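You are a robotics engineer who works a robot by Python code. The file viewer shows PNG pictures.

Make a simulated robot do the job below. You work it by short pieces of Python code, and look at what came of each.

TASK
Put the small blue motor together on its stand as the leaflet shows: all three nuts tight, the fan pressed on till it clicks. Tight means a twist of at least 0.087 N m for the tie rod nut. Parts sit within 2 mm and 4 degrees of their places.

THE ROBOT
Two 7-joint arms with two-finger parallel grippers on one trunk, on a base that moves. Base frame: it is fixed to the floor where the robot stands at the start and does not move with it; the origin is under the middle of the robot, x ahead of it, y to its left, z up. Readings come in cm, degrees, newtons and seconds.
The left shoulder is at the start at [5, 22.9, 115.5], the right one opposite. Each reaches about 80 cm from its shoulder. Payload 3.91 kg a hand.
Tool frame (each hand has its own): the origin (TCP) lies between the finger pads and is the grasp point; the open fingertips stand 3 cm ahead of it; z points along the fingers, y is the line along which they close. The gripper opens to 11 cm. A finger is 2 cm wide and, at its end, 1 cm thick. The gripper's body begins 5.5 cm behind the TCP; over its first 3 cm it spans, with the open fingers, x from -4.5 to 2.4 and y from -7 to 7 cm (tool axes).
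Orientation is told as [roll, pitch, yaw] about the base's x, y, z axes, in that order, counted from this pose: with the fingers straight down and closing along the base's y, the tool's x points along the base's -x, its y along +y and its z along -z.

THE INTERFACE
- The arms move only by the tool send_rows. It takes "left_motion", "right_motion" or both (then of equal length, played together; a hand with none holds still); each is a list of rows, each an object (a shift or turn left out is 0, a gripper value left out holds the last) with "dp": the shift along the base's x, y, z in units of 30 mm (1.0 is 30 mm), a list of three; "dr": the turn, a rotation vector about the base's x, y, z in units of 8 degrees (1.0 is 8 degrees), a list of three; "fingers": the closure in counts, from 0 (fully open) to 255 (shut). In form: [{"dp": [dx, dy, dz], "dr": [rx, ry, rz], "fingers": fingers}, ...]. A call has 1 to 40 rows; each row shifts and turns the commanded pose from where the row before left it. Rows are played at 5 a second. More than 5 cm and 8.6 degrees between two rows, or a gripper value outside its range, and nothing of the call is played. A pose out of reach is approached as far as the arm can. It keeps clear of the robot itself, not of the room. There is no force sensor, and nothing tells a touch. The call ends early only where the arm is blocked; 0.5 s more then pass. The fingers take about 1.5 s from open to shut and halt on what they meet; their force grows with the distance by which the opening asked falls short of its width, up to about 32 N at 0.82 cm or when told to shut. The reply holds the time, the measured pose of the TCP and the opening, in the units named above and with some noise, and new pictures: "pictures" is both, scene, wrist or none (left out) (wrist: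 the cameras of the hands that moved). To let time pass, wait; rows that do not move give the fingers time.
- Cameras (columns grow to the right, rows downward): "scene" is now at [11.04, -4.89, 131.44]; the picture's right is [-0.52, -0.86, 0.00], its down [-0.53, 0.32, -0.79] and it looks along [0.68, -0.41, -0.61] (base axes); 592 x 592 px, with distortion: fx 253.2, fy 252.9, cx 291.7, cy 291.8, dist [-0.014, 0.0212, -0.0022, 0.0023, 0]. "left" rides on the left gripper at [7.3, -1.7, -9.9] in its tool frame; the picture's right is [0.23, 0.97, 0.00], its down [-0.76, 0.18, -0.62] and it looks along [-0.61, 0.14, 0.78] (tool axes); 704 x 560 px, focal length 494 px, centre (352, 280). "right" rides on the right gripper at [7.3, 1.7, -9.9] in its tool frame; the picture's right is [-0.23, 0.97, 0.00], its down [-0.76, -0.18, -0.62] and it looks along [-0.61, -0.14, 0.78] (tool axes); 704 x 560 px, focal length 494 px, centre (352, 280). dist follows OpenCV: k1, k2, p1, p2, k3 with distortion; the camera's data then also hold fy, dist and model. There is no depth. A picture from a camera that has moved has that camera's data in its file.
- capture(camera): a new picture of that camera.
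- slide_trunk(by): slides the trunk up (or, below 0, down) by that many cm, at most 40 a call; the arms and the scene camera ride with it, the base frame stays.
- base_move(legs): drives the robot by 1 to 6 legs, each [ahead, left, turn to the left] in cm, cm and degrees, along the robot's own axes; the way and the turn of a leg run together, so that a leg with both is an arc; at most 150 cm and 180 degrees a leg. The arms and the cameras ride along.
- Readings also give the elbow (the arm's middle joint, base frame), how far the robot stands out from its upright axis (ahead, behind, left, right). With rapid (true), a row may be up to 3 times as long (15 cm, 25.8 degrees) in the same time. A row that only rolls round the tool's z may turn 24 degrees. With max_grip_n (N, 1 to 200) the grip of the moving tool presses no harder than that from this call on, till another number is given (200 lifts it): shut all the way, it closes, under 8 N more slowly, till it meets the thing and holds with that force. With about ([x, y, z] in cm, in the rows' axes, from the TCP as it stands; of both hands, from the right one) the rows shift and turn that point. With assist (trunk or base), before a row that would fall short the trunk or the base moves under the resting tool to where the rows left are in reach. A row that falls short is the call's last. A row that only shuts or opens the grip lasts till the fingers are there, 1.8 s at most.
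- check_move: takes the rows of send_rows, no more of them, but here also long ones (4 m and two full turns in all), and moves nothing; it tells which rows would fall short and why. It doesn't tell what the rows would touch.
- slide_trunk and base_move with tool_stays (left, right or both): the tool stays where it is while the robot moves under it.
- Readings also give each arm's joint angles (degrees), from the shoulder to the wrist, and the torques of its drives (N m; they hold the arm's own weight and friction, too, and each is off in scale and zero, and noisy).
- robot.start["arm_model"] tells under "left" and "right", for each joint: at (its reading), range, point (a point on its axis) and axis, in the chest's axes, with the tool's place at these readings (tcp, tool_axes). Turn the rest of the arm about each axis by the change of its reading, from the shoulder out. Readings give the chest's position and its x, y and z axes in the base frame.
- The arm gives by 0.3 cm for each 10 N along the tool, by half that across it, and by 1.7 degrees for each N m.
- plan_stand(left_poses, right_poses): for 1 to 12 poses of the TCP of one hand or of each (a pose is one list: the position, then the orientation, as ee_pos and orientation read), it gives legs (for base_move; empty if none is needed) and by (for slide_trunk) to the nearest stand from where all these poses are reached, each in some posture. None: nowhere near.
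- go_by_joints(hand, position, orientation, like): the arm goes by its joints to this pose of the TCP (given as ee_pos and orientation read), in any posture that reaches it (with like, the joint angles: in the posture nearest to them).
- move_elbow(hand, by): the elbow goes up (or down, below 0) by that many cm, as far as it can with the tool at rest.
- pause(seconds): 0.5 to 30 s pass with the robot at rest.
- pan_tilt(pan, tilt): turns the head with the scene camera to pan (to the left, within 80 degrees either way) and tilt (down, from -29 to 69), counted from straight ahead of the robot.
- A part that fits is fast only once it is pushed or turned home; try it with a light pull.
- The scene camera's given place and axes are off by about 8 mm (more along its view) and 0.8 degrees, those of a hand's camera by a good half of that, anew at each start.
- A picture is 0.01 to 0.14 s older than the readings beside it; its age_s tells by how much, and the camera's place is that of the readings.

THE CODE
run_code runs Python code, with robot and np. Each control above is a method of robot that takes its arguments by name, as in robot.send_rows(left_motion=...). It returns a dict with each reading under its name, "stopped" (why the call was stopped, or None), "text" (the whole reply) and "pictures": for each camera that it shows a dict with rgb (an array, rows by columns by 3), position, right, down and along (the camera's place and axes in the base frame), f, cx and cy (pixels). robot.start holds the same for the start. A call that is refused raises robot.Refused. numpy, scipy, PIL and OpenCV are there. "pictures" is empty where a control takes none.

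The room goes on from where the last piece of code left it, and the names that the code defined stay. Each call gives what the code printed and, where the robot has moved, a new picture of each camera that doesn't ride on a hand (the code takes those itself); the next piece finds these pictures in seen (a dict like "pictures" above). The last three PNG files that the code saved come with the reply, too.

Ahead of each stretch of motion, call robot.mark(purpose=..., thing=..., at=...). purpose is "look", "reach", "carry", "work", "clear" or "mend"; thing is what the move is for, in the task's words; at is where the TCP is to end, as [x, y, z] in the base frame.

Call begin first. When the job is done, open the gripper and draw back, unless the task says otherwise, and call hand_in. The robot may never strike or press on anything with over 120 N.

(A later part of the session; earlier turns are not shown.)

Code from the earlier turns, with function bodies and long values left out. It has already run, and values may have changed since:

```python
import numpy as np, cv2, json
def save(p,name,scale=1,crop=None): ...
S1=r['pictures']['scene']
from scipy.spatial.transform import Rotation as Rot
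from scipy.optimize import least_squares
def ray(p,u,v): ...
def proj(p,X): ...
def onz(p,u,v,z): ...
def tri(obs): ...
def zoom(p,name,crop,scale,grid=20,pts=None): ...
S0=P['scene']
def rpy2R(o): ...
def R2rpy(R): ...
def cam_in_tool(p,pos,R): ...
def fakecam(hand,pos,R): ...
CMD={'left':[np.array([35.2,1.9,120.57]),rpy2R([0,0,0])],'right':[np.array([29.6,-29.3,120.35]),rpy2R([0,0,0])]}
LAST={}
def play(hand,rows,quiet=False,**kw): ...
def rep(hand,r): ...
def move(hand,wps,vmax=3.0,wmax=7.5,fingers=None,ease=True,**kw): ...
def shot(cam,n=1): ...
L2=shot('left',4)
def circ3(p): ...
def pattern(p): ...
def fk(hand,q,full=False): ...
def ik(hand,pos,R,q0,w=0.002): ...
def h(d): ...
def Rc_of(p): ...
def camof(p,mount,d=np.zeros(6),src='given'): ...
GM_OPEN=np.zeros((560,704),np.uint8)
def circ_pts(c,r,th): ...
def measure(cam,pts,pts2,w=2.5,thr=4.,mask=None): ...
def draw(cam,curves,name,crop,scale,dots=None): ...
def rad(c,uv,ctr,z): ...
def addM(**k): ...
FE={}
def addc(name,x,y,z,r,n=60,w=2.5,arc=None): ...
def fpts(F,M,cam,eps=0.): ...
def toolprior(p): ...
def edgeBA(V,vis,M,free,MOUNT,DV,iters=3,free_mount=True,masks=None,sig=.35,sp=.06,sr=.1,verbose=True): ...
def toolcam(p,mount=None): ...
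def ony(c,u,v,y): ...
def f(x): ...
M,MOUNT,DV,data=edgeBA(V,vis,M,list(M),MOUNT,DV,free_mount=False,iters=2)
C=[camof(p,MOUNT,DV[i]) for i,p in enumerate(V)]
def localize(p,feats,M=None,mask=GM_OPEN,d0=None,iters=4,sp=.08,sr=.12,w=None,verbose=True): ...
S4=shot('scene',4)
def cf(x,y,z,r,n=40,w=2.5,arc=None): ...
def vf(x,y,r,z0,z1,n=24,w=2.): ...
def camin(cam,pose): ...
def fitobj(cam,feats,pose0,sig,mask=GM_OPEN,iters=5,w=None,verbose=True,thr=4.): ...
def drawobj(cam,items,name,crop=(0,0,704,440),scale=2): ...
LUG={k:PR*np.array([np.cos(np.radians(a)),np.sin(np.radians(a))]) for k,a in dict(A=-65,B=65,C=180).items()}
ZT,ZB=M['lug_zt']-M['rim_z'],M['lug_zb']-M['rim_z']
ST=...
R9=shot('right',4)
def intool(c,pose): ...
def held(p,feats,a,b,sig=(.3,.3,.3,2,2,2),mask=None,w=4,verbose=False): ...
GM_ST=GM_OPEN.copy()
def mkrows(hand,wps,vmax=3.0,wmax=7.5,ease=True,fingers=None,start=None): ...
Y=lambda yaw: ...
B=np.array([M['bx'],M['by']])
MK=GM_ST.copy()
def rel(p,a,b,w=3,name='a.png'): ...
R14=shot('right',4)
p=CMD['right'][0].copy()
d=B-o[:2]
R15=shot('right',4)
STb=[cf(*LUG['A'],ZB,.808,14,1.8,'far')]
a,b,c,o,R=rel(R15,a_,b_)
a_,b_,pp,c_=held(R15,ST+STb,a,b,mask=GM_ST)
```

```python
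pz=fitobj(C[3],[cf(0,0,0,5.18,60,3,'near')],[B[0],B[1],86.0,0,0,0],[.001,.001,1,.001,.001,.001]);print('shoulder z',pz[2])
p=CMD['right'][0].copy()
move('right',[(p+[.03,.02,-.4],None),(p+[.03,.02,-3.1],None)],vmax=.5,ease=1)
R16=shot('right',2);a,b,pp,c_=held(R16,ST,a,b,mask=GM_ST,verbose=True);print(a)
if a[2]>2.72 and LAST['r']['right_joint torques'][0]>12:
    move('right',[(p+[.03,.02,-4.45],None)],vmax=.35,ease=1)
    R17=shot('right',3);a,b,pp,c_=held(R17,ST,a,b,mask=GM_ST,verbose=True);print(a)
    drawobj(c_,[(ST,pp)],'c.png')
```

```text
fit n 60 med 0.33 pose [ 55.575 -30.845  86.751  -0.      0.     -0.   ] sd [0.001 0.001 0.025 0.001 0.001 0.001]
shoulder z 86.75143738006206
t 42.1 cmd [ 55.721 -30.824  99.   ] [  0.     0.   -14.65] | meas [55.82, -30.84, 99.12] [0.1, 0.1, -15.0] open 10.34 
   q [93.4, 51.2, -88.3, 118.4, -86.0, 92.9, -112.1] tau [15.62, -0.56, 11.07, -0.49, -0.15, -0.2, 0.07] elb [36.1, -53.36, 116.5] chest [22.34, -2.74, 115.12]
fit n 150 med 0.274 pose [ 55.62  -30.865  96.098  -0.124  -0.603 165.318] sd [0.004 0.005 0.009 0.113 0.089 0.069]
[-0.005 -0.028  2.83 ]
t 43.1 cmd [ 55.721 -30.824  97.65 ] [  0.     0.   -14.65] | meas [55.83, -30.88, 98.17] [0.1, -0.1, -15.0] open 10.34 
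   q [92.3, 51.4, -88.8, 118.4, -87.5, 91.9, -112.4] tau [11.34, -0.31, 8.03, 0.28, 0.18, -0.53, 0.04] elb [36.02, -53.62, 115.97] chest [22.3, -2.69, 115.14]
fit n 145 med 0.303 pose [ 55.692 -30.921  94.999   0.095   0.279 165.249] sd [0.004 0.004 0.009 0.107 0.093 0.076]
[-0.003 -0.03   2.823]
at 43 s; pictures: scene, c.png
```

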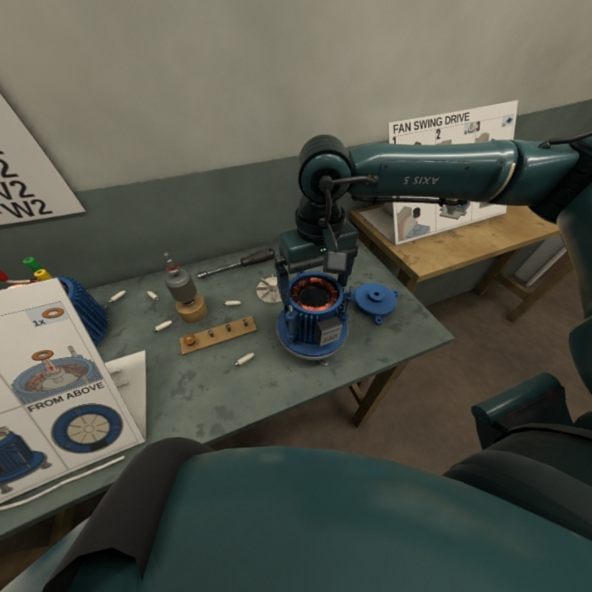

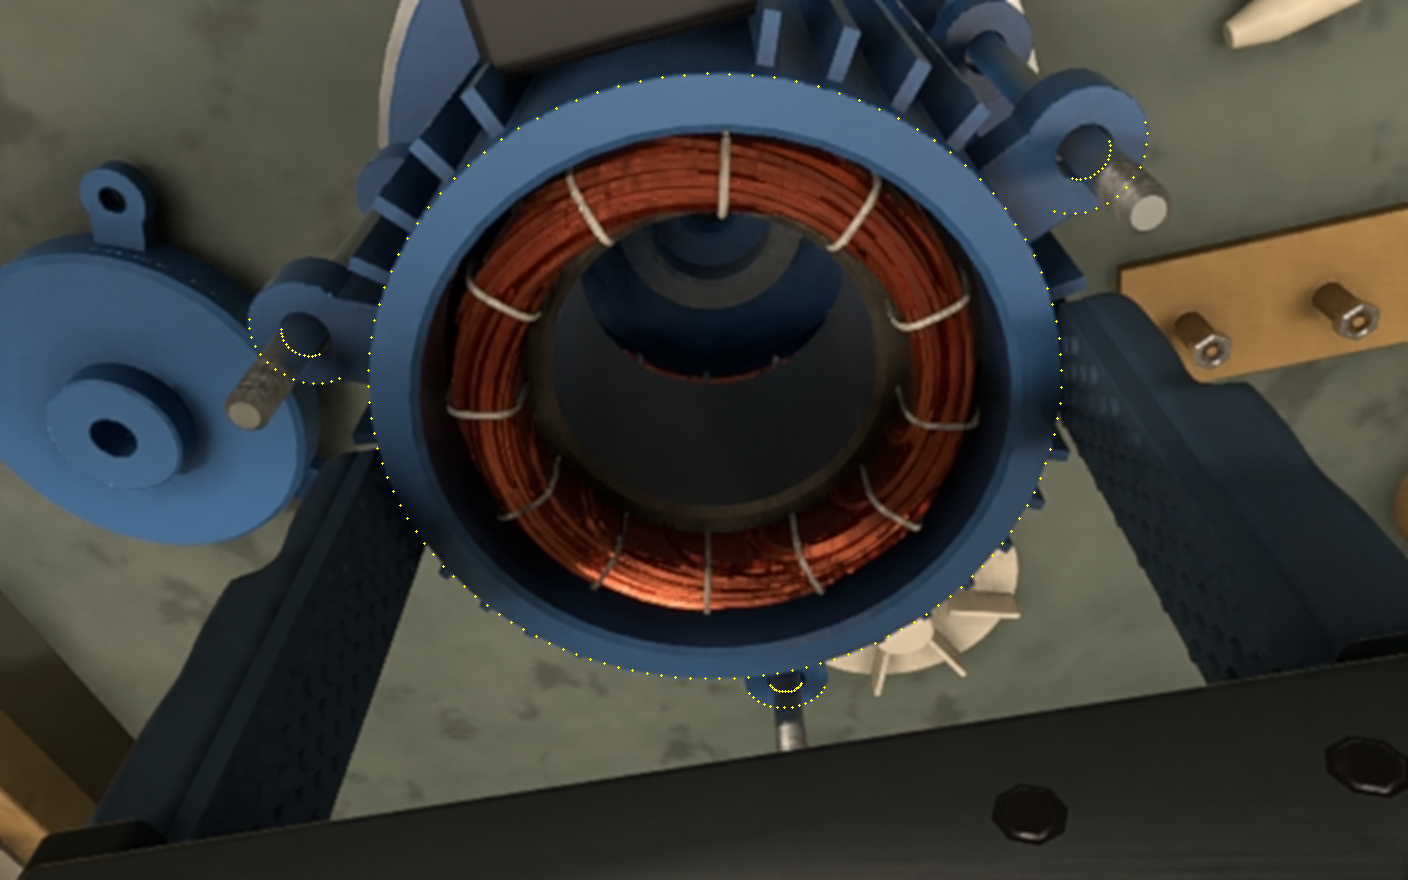

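```python
for k in 'ABC': FE['rodup'+k]=dict(kind='v',k=('rod'+k+'x','rod'+k+'y','rod_r'),z=(95.3,96.5),n=12,w=2.)
c=localize(R17,['hb_i','hl1','hb_o','rodtA','rodtB','rodupA','rodupB'],mask=None,w=5)
tp,tR=c['tool'];print('rim',tp+tR@a,(tR@b)[:,2])
# shoulder circle from earlier views
def dots(i,l): return [(C[i],u/2-.25,v/2-.25) for u,v in l]
ob=dots(3,[(620,160),(700,183),(767,305),(476,300),(540,181)])+dots(2,[(850,106),(711,250),(991,235),(930,126),(770,135)])+dots(4,[(500,462),(626,560),(580,485)])
s=least_squares(lambda x:[np.linalg.norm(onz(cc,u,v,x[1])[:2]-B)-x[0] for cc,u,v in ob],[4.9,86]);print(s.x,s.fun)
print('table z',M['fd_z'],tri([(C[1],141,19),(C[2],60.75,166.75),(C[3],261.25,377.75)]))
draw(C[4],[circ_pts([*B,s.x[1]],s.x[0],np.linspace(0,6.28,80)),circ_pts([*B,M['ring_z']],M['ring_ro'],np.linspace(0,6.28,80))],'a.png',(150,170,360,350),6)
```

```text
loc n 94 med 0.449 tool [ 55.701 -30.955  97.948] [ -0.001  -0.026 -14.922] true-cmd [-0.02  -0.131  0.298]
rim [ 55.698 -30.986  95.125] [ 0.006 -0.002  1.   ]
[ 5.027 86.014] [-0.046  0.034  0.001 -0.009 -0.088 -0.026 -0.045  0.118 -0.065  0.028 -0.088 -0.008  0.195]
table z 79.9747760700979 (array([ 36.057, -56.435,  79.784]), [array([-0.1,  0.3]), array([-0.1,  0. ]), array([-0.2, -0.2])])
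at 43 s; pictures: a.png
```

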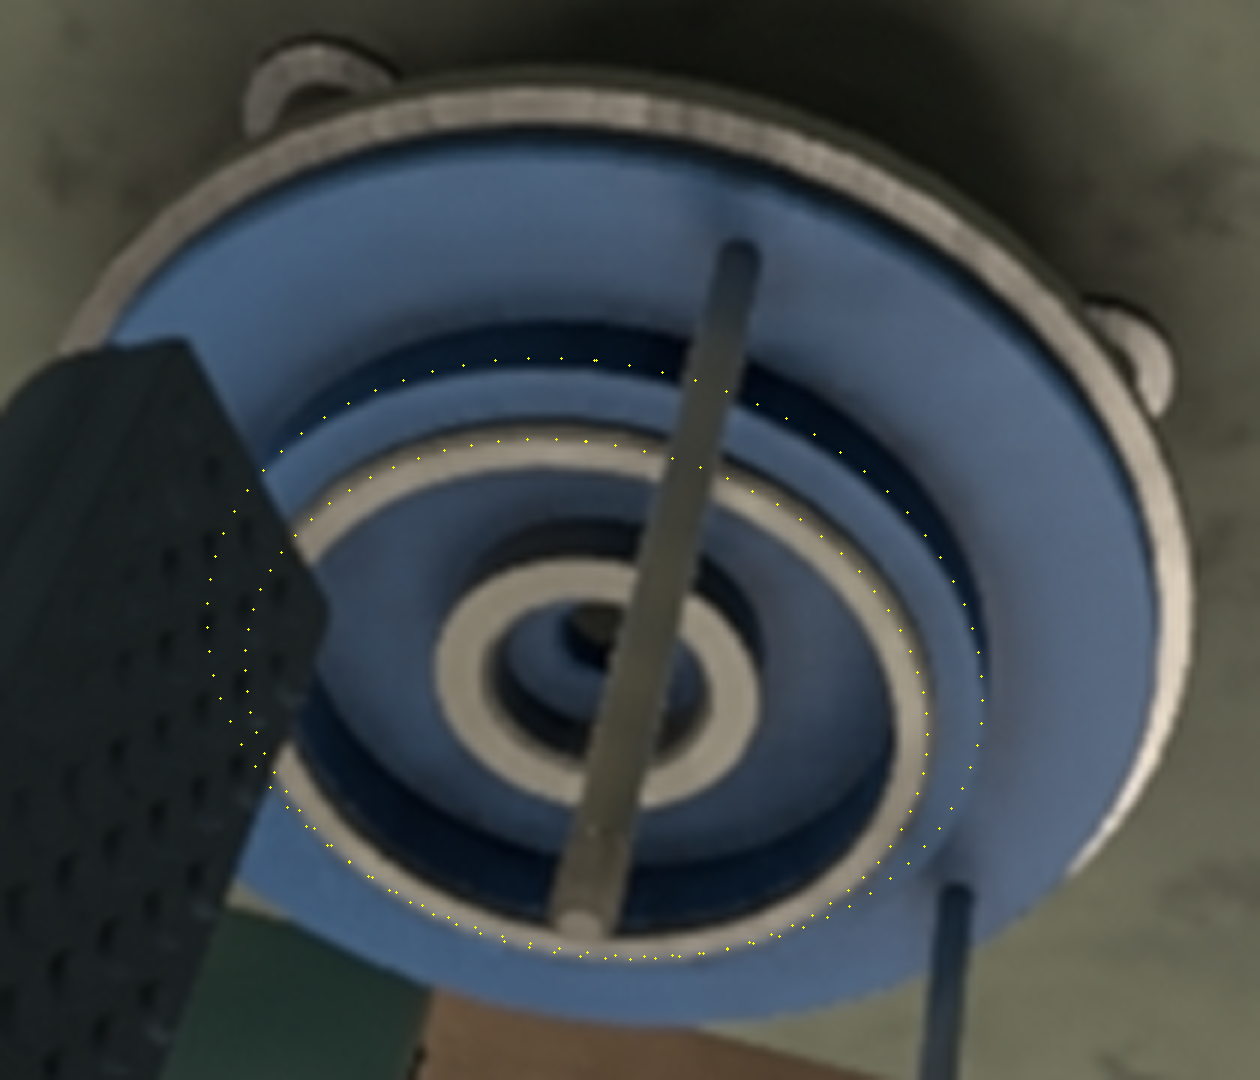

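```python
robot.mark(purpose="clear", thing="stator housing", at=[55.7,-30.8,104])
play('right',[{'fingers':0},{}],quiet=True)
move('right',[([55.7,-30.82,101.5],None),([55.7,-29.5,106],None)],vmax=2.5)
R18=shot('right',4)
c=localize(R18,['hb_i','hl1','hl3','hl2','hb_o','rodtA','rodtB','rodtC','rodupA','rodupB','rodupC','fh','fd'],w=5)
pst=fitobj(c,ST,[B[0],B[1],95.15,0,0,165.2],[.3,.3,.3,1,1,2],w=4)
drawobj(c,[(ST,pst)],'a.png')
zoom(L2,'b.png',(0,0,704,440),2,0)
zoom(S4,'c.png',(150,240,290,370),8,10)
```

```text
t 46.1 cmd [ 55.7 -29.5 106. ] [  0.     0.   -14.65] | meas [55.61, -29.57, 106.03] [0.0, -0.1, -14.9] open 11.01 
   q [99.5, 48.3, -83.0, 116.1, -78.1, 99.7, -110.3] tau [10.32, -0.59, 5.86, -1.23, -0.02, -0.08, 0.0] elb [37.13, -52.34, 119.54] chest [22.39, -2.6, 115.52]
loc n 239 med 0.234 tool [ 55.623 -29.641 105.995] [  0.133  -0.093 -14.927] true-cmd [-0.077 -0.141 -0.005]
fit n 165 med 0.257 pose [ 55.668 -30.888  95.306   0.083   0.427 165.201] sd [0.006 0.005 0.017 0.195 0.154 0.096]
at 46 s; pictures: scene, a.png, b.png, c.png
```

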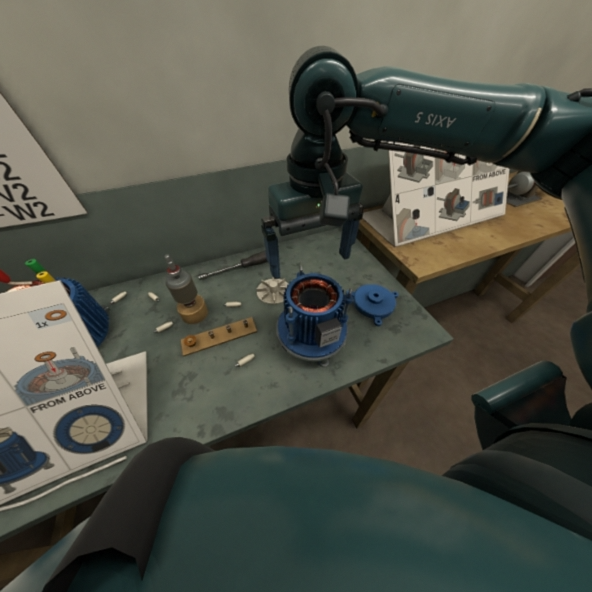

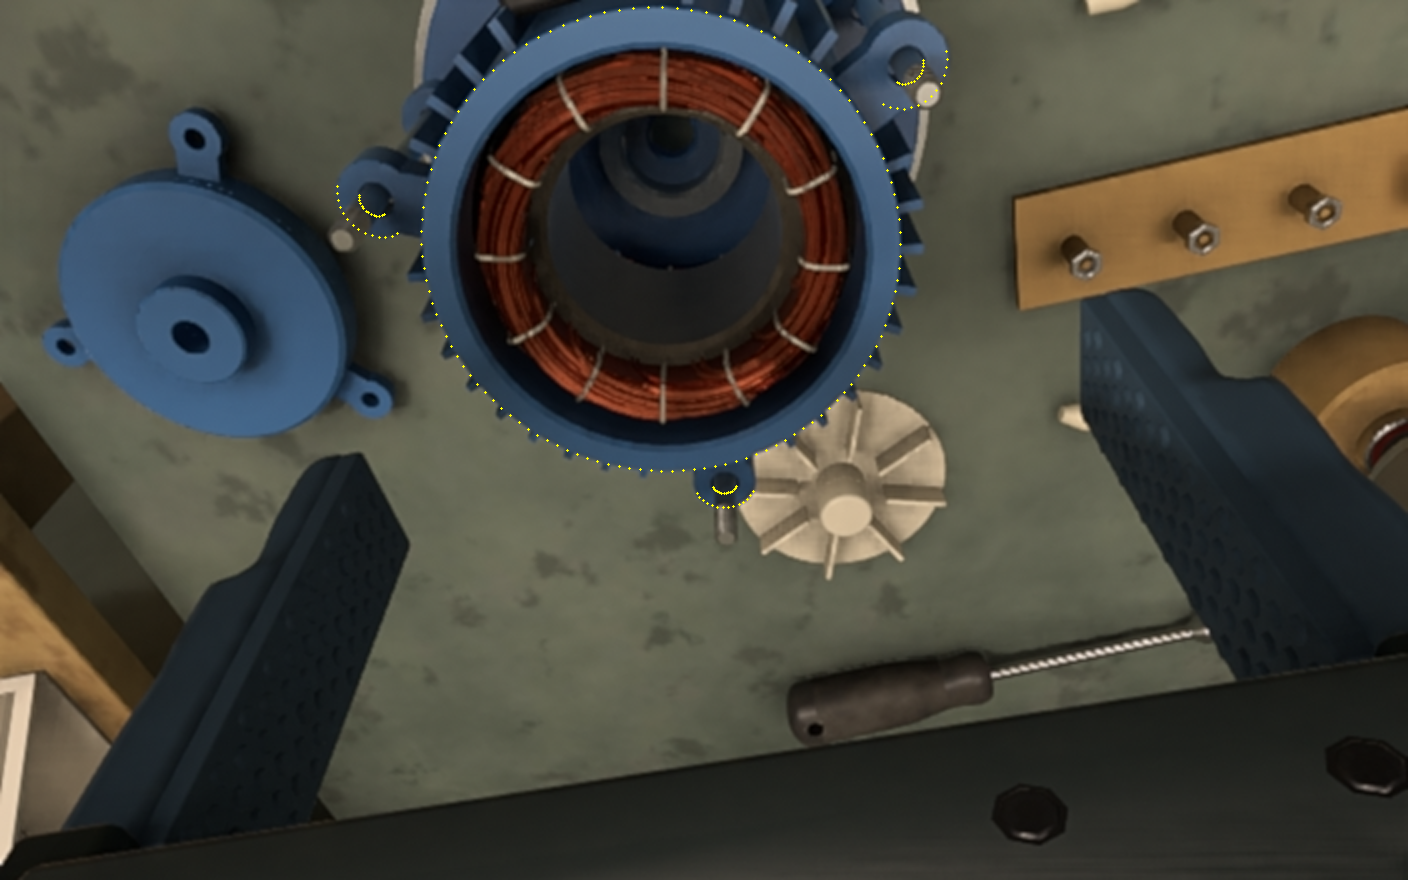

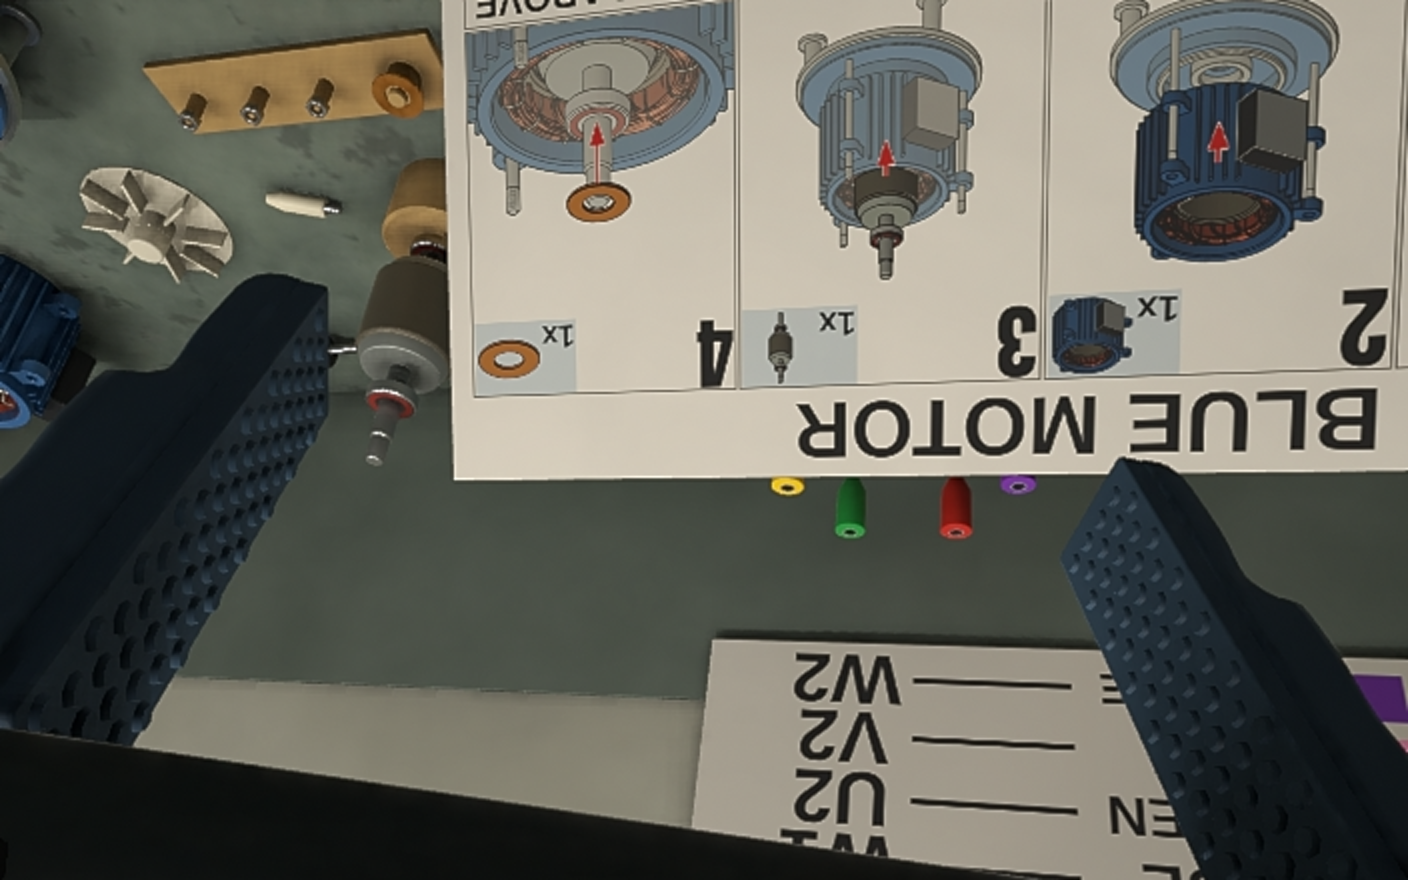

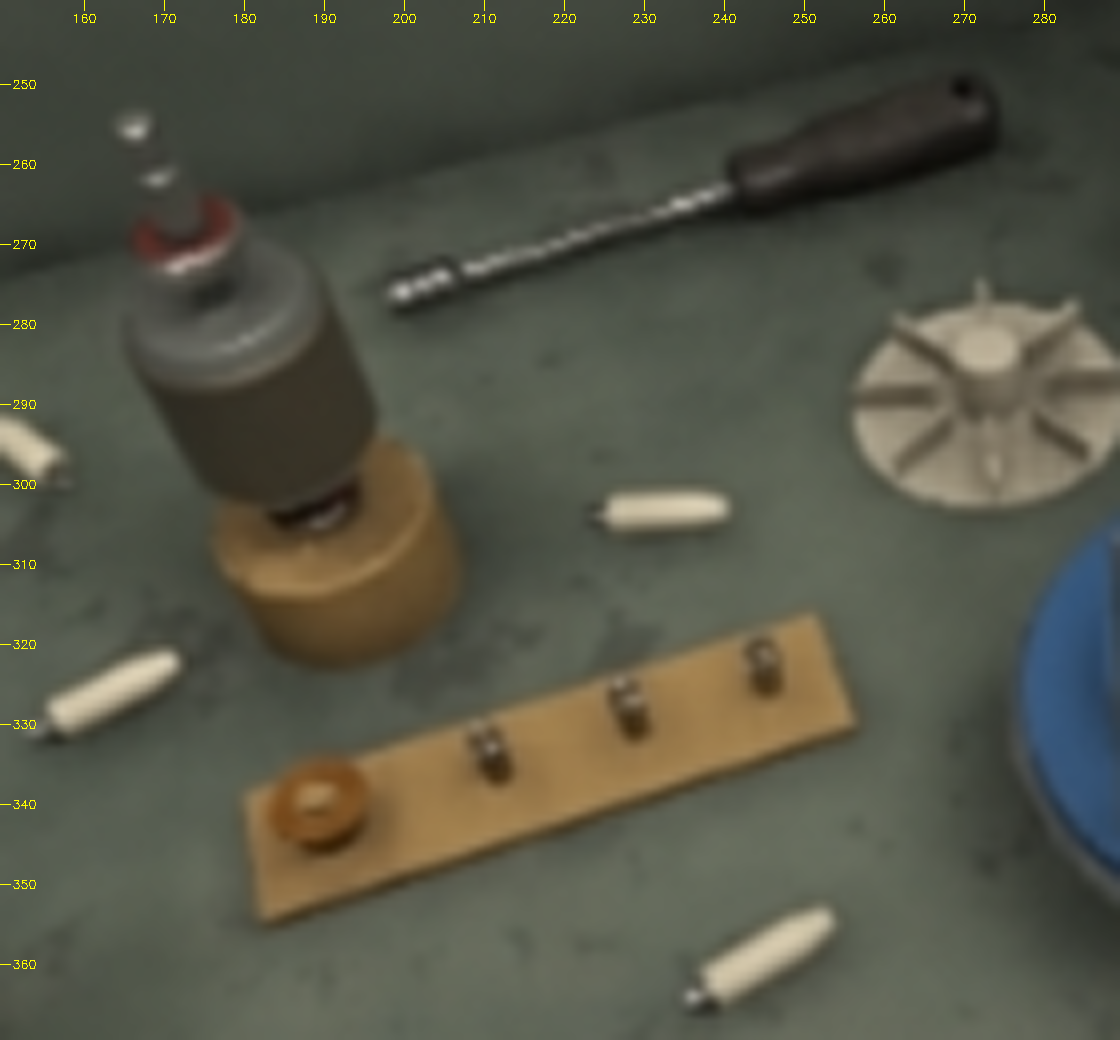

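```python
addM(sh_z=86.2,sh_r=4.95);addc('shoulder','bx','by','sh_z','sh_r',40,2.5,'near')
addM(fl_r=7.3);addc('flange','bx','by','fl_z','fl_r',40,2.5,'far')
def multifit(cams,feats,free,M,masks=None,iters=4,w=None):
    M=dict(M)
    for it in range(iters):
        data=[]
        for i,c in enumerate(cams):
            for nm in (feats[i] if isinstance(feats,dict) else feats):
                F=FE[nm];q,n,ok=measure(c,fpts(F,M,c),fpts(F,M,c,.01),(w if w and it<2 else F['w']),mask=(masks[i] if masks else GM_OPEN))
                if ok.any(): data.append((c,F,q[ok],n[ok],ok))
        def res(x):
            MM=dict(M);MM.update(zip(free,x));return np.concatenate([((np.atleast_2d(proj(c,fpts(F,MM,c)[ok]))-q)*n).sum(1) for c,F,q,n,ok in data])
        x0=np.array([M[k] for k in free]);sg=1.5 if it<2 and w else .4
        s=least_squares(lambda x:np.r_[(lambda r:np.sign(r)*np.sqrt(np.log1p(r*r)))(res(x)/sg),(x-x0)/2],x0,x_scale=.1);M.update(zip(free,s.x))
    print({k:round(float(M[k]),3) for k in free},'med',np.median(abs(res(s.x))).round(3),'n',len(res(s.x)))
    return M
M=multifit(C[:5],['shoulder'],['sh_z','sh_r'],M,w=4)
print(tri([(S4,166.2,255.2),(L2,187,229.5),(S0,187,253.5),(S1,394.5,249)]))
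print(tri([(S4,172.3,268),(L2,195,201.5)]))
print('block',onz(c,1400/2,360/2,82.7),'leaflet corner',tri([(L2,226.5,239.5),(S4,61,281)]))
```

```text
{'sh_z': 86.3, 'sh_r': 5.062} med 0.081 n 196
(array([ 78.301, -11.987,  98.002]), [array([ 1.3, -3.3]), array([ -1.5, -10.1]), array([ 0. , -2.7]), array([-2.7,  0.1])])
(array([ 78.093, -11.522,  95.034]), [array([-1.4, -3.4]), array([-1. , -6.7])])
block [ 76.036 -11.178  82.7  ] leaflet corner (array([ 70.371,   2.435, 106.169]), [array([ -1.7, -12.4]), array([-4.1, -6.5])])
at 46 s; pictures: none, as the robot has not moved
```

```python
robot.mark(purpose="reach", thing="rotor", at=[76.3,-11.6,99])
move('right',[([64.5,-16,110],Y(14))],vmax=3.5)
R19=shot('right',4);save(R19,'a.png',2)
move('right',[([75.5,-12,108],Y(-14))],vmax=3.5)
R20=shot('right',4);save(R20,'b.png',2)
```

```text
t 47.8 cmd [ 64.5 -16.  110. ] [ 0.  0. 14.] | meas [64.3, -16.05, 109.99] [0.1, -0.1, 14.0] open 11.01 
   q [103.0, 17.2, -81.6, 89.3, -77.4, 102.1, -134.2] tau [13.09, -0.29, 6.59, -1.37, -0.07, -0.15, 0.06] elb [48.22, -40.48, 122.0] chest [22.14, -2.7, 115.15]
t 49.3 cmd [ 75.5 -12.  108. ] [  0.   0. -14.] | meas [75.57, -12.09, 107.91] [-0.2, 0.2, -14.1] open 11.01 
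   q [101.8, -4.1, -86.6, 49.1, -82.5, 99.8, -126.2] tau [15.35, 0.79, 4.64, -0.42, 0.11, 0.02, -0.01] elb [51.68, -29.41, 121.97] chest [22.14, -2.69, 115.15]
at 49 s; pictures: scene, a.png, b.png
```

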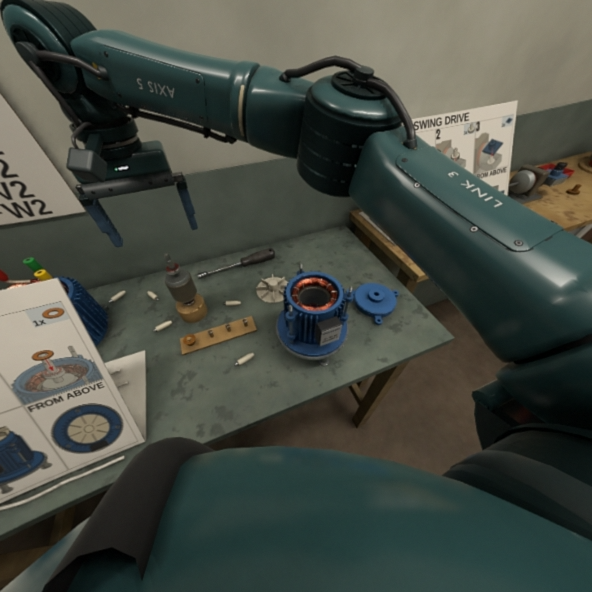

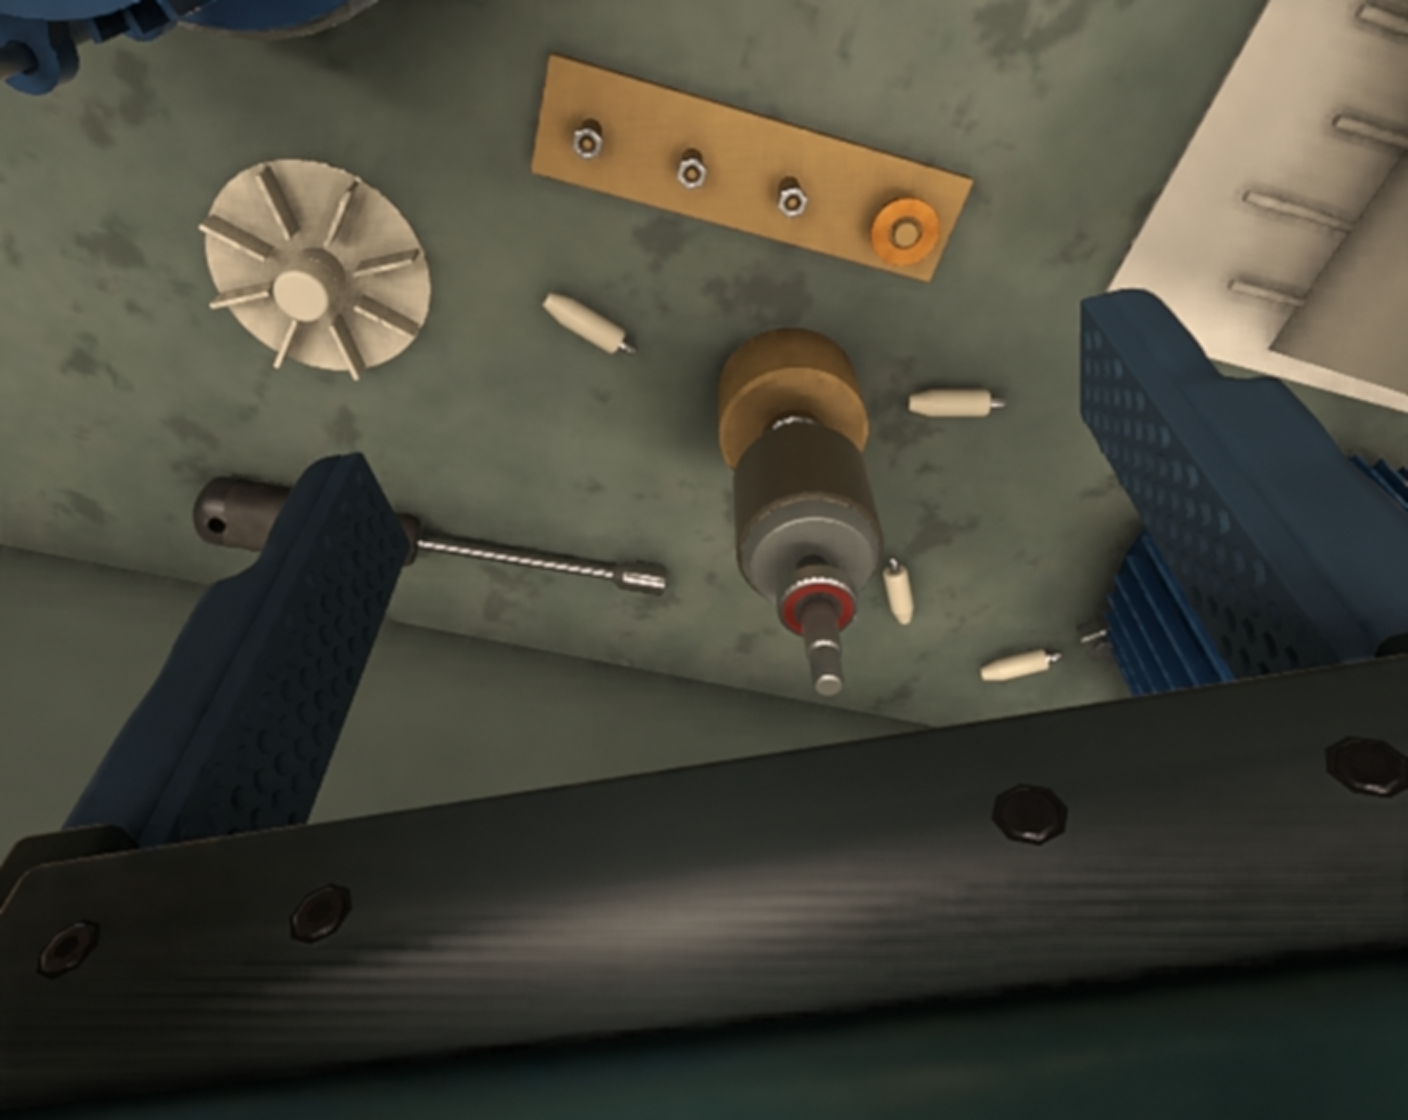

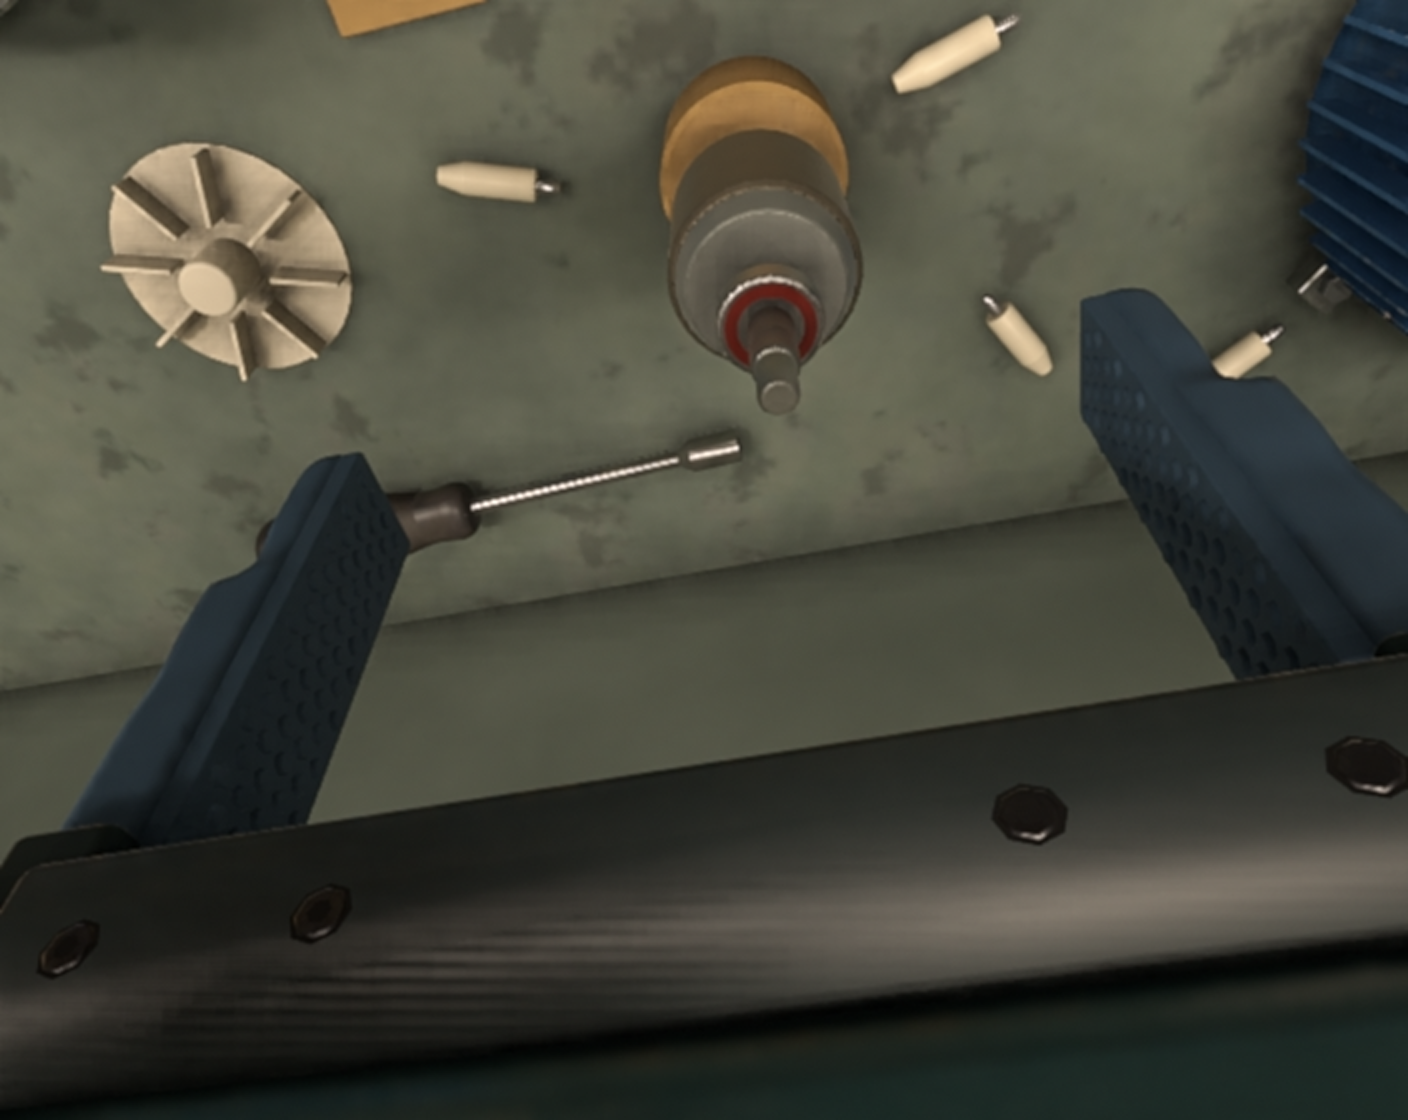

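```python
c19=localize(R19,['fh','fd'],w=4);c20=localize(R20,['fh','fd'],w=4);c18=c
def T2(*obs): 
    X_,e=tri([(cc,u/2-.25,v/2-.25) for cc,u,v in obs]);return X_,np.abs(e).max()
top=T2((c19,828,684),(c20,778,396));print('top',top)
print('bearing',T2((c19,817,607),(c20,770,327)))
print('block',T2((c19,793,423),(c20,754,172)))
print('socket end',T2((c19,665,580),(c20,739,447)),'socket start',T2((c19,617,574),(c20,683,459)),'handle front',T2((c19,418,541),(c20,474,507),(c18,991,675)),'hole',T2((c19,216,524),(c18,815,730)))
for nm,o in dict(nut3=[(c19,587,143),(c18,1085,263),(C[4],211,210),(C[2],1230,210)],nut2=[(c19,691,173),(c18,1203,238),(C[4],87,167),(C[2],1336,152)],nut1=[(c19,792,202),(c18,1324,212)]).items(): print(nm,T2(*o))
print('washer',T2((c19,905,234),(C[0],581*2,303*2)))
zoom(R19,'a.png',(340,150,460,360),6,10);zoom(R20,'b.png',(320,20,445,215),6,10);zoom(R19,'c.png',(270,40,490,145),6,10)
```

```text
loc n 96 med 0.082 tool [ 64.286 -16.115 110.004] [ 0.187 -0.034 13.986] true-cmd [-0.214 -0.115  0.004]
loc n 96 med 0.123 tool [ 75.336 -12.111 107.88 ] [ -0.054   0.322 -14.101] true-cmd [-0.164 -0.111 -0.12 ]
top (array([ 78.613, -12.17 ,  98.368]), np.float64(0.3))
bearing (array([ 78.663, -12.179,  94.682]), np.float64(0.0))
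block (array([ 78.571, -12.093,  82.596]), np.float64(0.4))
socket end (array([ 89.655, -17.976,  80.252]), np.float64(1.1)) socket start (array([ 88.868, -20.401,  80.684]), np.float64(0.6)) handle front (array([ 86.544, -30.066,  81.096]), np.float64(0.8)) hole (array([ 84.103, -38.734,  82.986]), np.float64(0.2))
nut3 (array([ 67.068, -20.471,  82.08 ]), np.float64(0.5))
nut2 (array([ 68.076, -16.63 ,  82.126]), np.float64(0.5))
nut1 (array([ 69.159, -12.758,  82.056]), np.float64(0.2))
washer (array([70.469, -8.123, 81.706]), np.float64(0.9))
at 49 s; pictures: a.png, b.png, c.png
```

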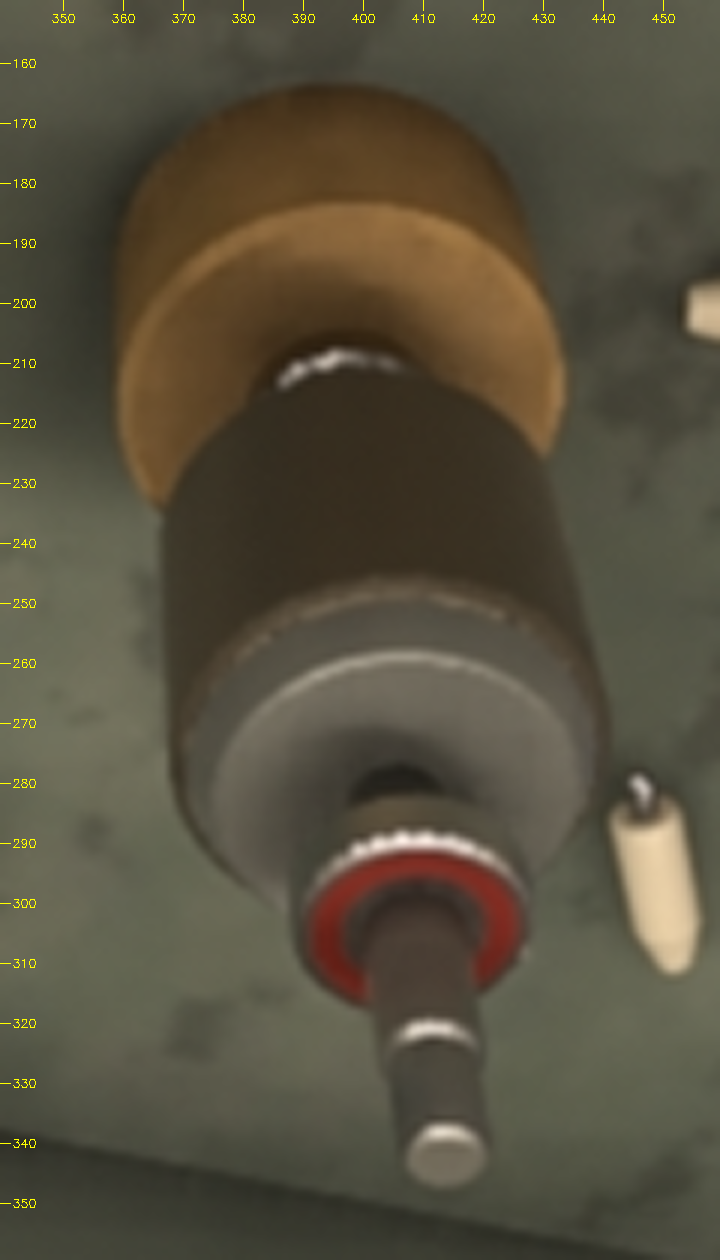

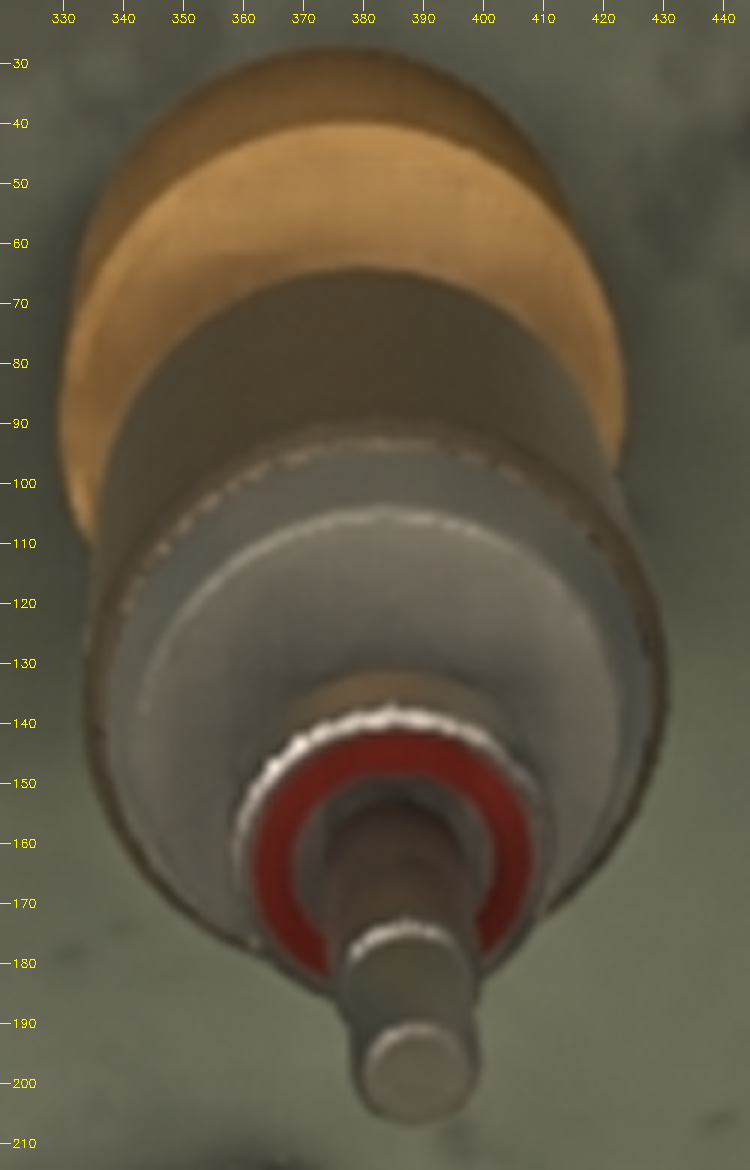

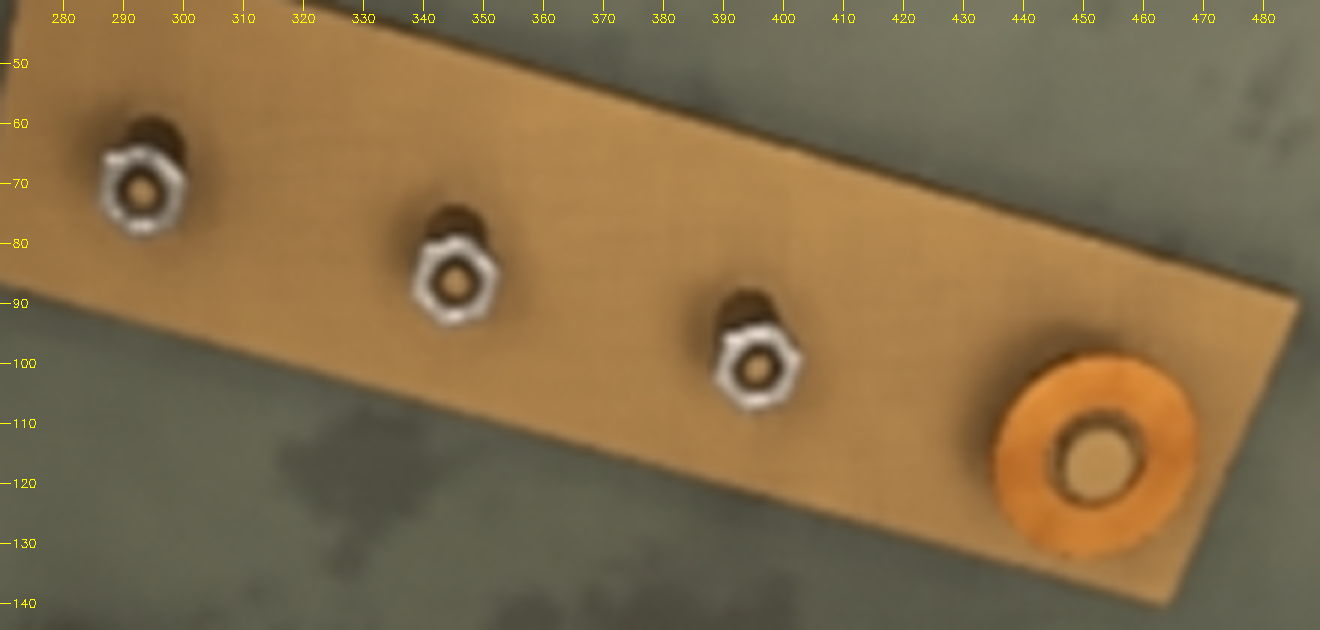

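```python
addM(rx=78.63,ry=-12.17,rt_z=98.37,rt_r=.42,rb_z=94.68,rb_ro=1.12,rb_ri=.82,rc_z=91.5,rc_r=2.62,rc_zb=86.,blk_z=82.7,blk_r=3.1,blk_x=78.6,blk_y=-12.1,rs1=.5,rs2=.43)
addc('rt','rx','ry','rt_z','rt_r',12,2,'far');addc('rb_o','rx','ry','rb_z','rb_ro',30,2,None);addc('rb_i','rx','ry','rb_z','rb_ri',20,2,'near')
addc('blk','blk_x','blk_y','blk_z','blk_r',40,2.5,'near');addc('rc_b','rx','ry','rc_zb','rc_r',30,2.5,'near')
FE['rc_v']=dict(kind='v',k=('rx','ry','rc_r'),z=(87,90.8),n=20,w=2.5)
FE['rs2']=dict(kind='v',k=('rx','ry','rs2'),z=(97.1,98.2),n=10,w=2.)
for q in [(c19,(367.3,270),(441,270)),(c20,(333.3,135),(431,135))]:
    pa,pb=onz(q[0],*q[1],91.3),onz(q[0],*q[2],91.3);print('core dia',np.linalg.norm(pa-pb),(pa+pb)/2)
def zat(cam,uv,r,xy):
    s=least_squares(lambda z:np.linalg.norm(onz(cam,*uv,z[0])[:2]-xy)-r,[88.]);return s.x[0]
def znear(cam,uv,r,xy):
    o,d=ray(cam,*uv);D=np.linalg.norm(xy-o[:2])-r;return o[2]+d[2]*D/np.linalg.norm(d[:2])
xy=np.array([78.63,-12.17])
print('core top',znear(c19,(404,245.5),2.62,xy),znear(c20,(382,89.5),2.62,xy),'core bot',znear(c19,(398,211),2.62,xy),znear(c20,(379,64),2.62,xy))
print('step',znear(c19,(411.5,320),.5,xy),znear(c20,(387,173),.5,xy))
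M['rc_zb']=znear(c20,(379,64),2.62,xy)
M=multifit([c19,c20],['rt','rb_o','rb_i','blk','rc_b','rc_v','rs2'],['rx','ry','rt_z','rb_z','rb_ro','rb_ri','rc_r','rc_zb','blk_z','blk_r','blk_x','blk_y','rs2'],M,w=3.5)
draw(c19,[fpts(FE[n],M,c19) for n in ['rt','rb_o','rb_i','blk','rc_b','rc_v','rs2']],'a.png',(340,150,460,360),6)
# bore of the stator in R9
c9=camof(R9,MOUNT,toolprior(R9));p9=fitobj(c9,ST,[70.37,-44.33,88.76,0,0,-1.6],[1,1,.2,.1,.1,5],w=4)
ci=camin(c9,p9)
ob=[(560,360),(884,340),(720,490),(610,462),(830,450)]
s=least_squares(lambda x:[np.linalg.norm(onz(ci,u/2-.25,v/2-.25,x[1])[:2])-x[0] for u,v in ob],[2.8,-2]);print('bore',s.x,s.fun)
zoom(R9,'b.png',(230,80,480,290),5,10)
```

```text
core dia 5.424609986721533 [ 78.387 -12.189  91.3  ]
core dia 5.47291402812519 [ 78.569 -12.109  91.3  ]
core top 91.5804104665988 91.51265006107161 core bot 86.87752431479794 86.74396259269523
step 96.9143016243232 96.86679828776587
{'rx': 78.645, 'ry': -12.172, 'rt_z': 98.419, 'rb_z': 94.942, 'rb_ro': 1.297, 'rb_ri': 0.888, 'rc_r': 2.692, 'rc_zb': 86.883, 'blk_z': 83.556, 'blk_r': 3.234, 'blk_x': 78.609, 'blk_y': -12.166, 'rs2': 0.498} med 0.182 n 301
fit n 195 med 0.212 pose [ 70.37  -44.327  88.765   0.023  -0.073  -1.573] sd [0.004 0.004 0.006 0.073 0.053 0.046]
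bore [ 2.83  -2.235] [-0.077  0.053 -0.059  0.094 -0.011]
at 49 s; pictures: a.png, b.png
```

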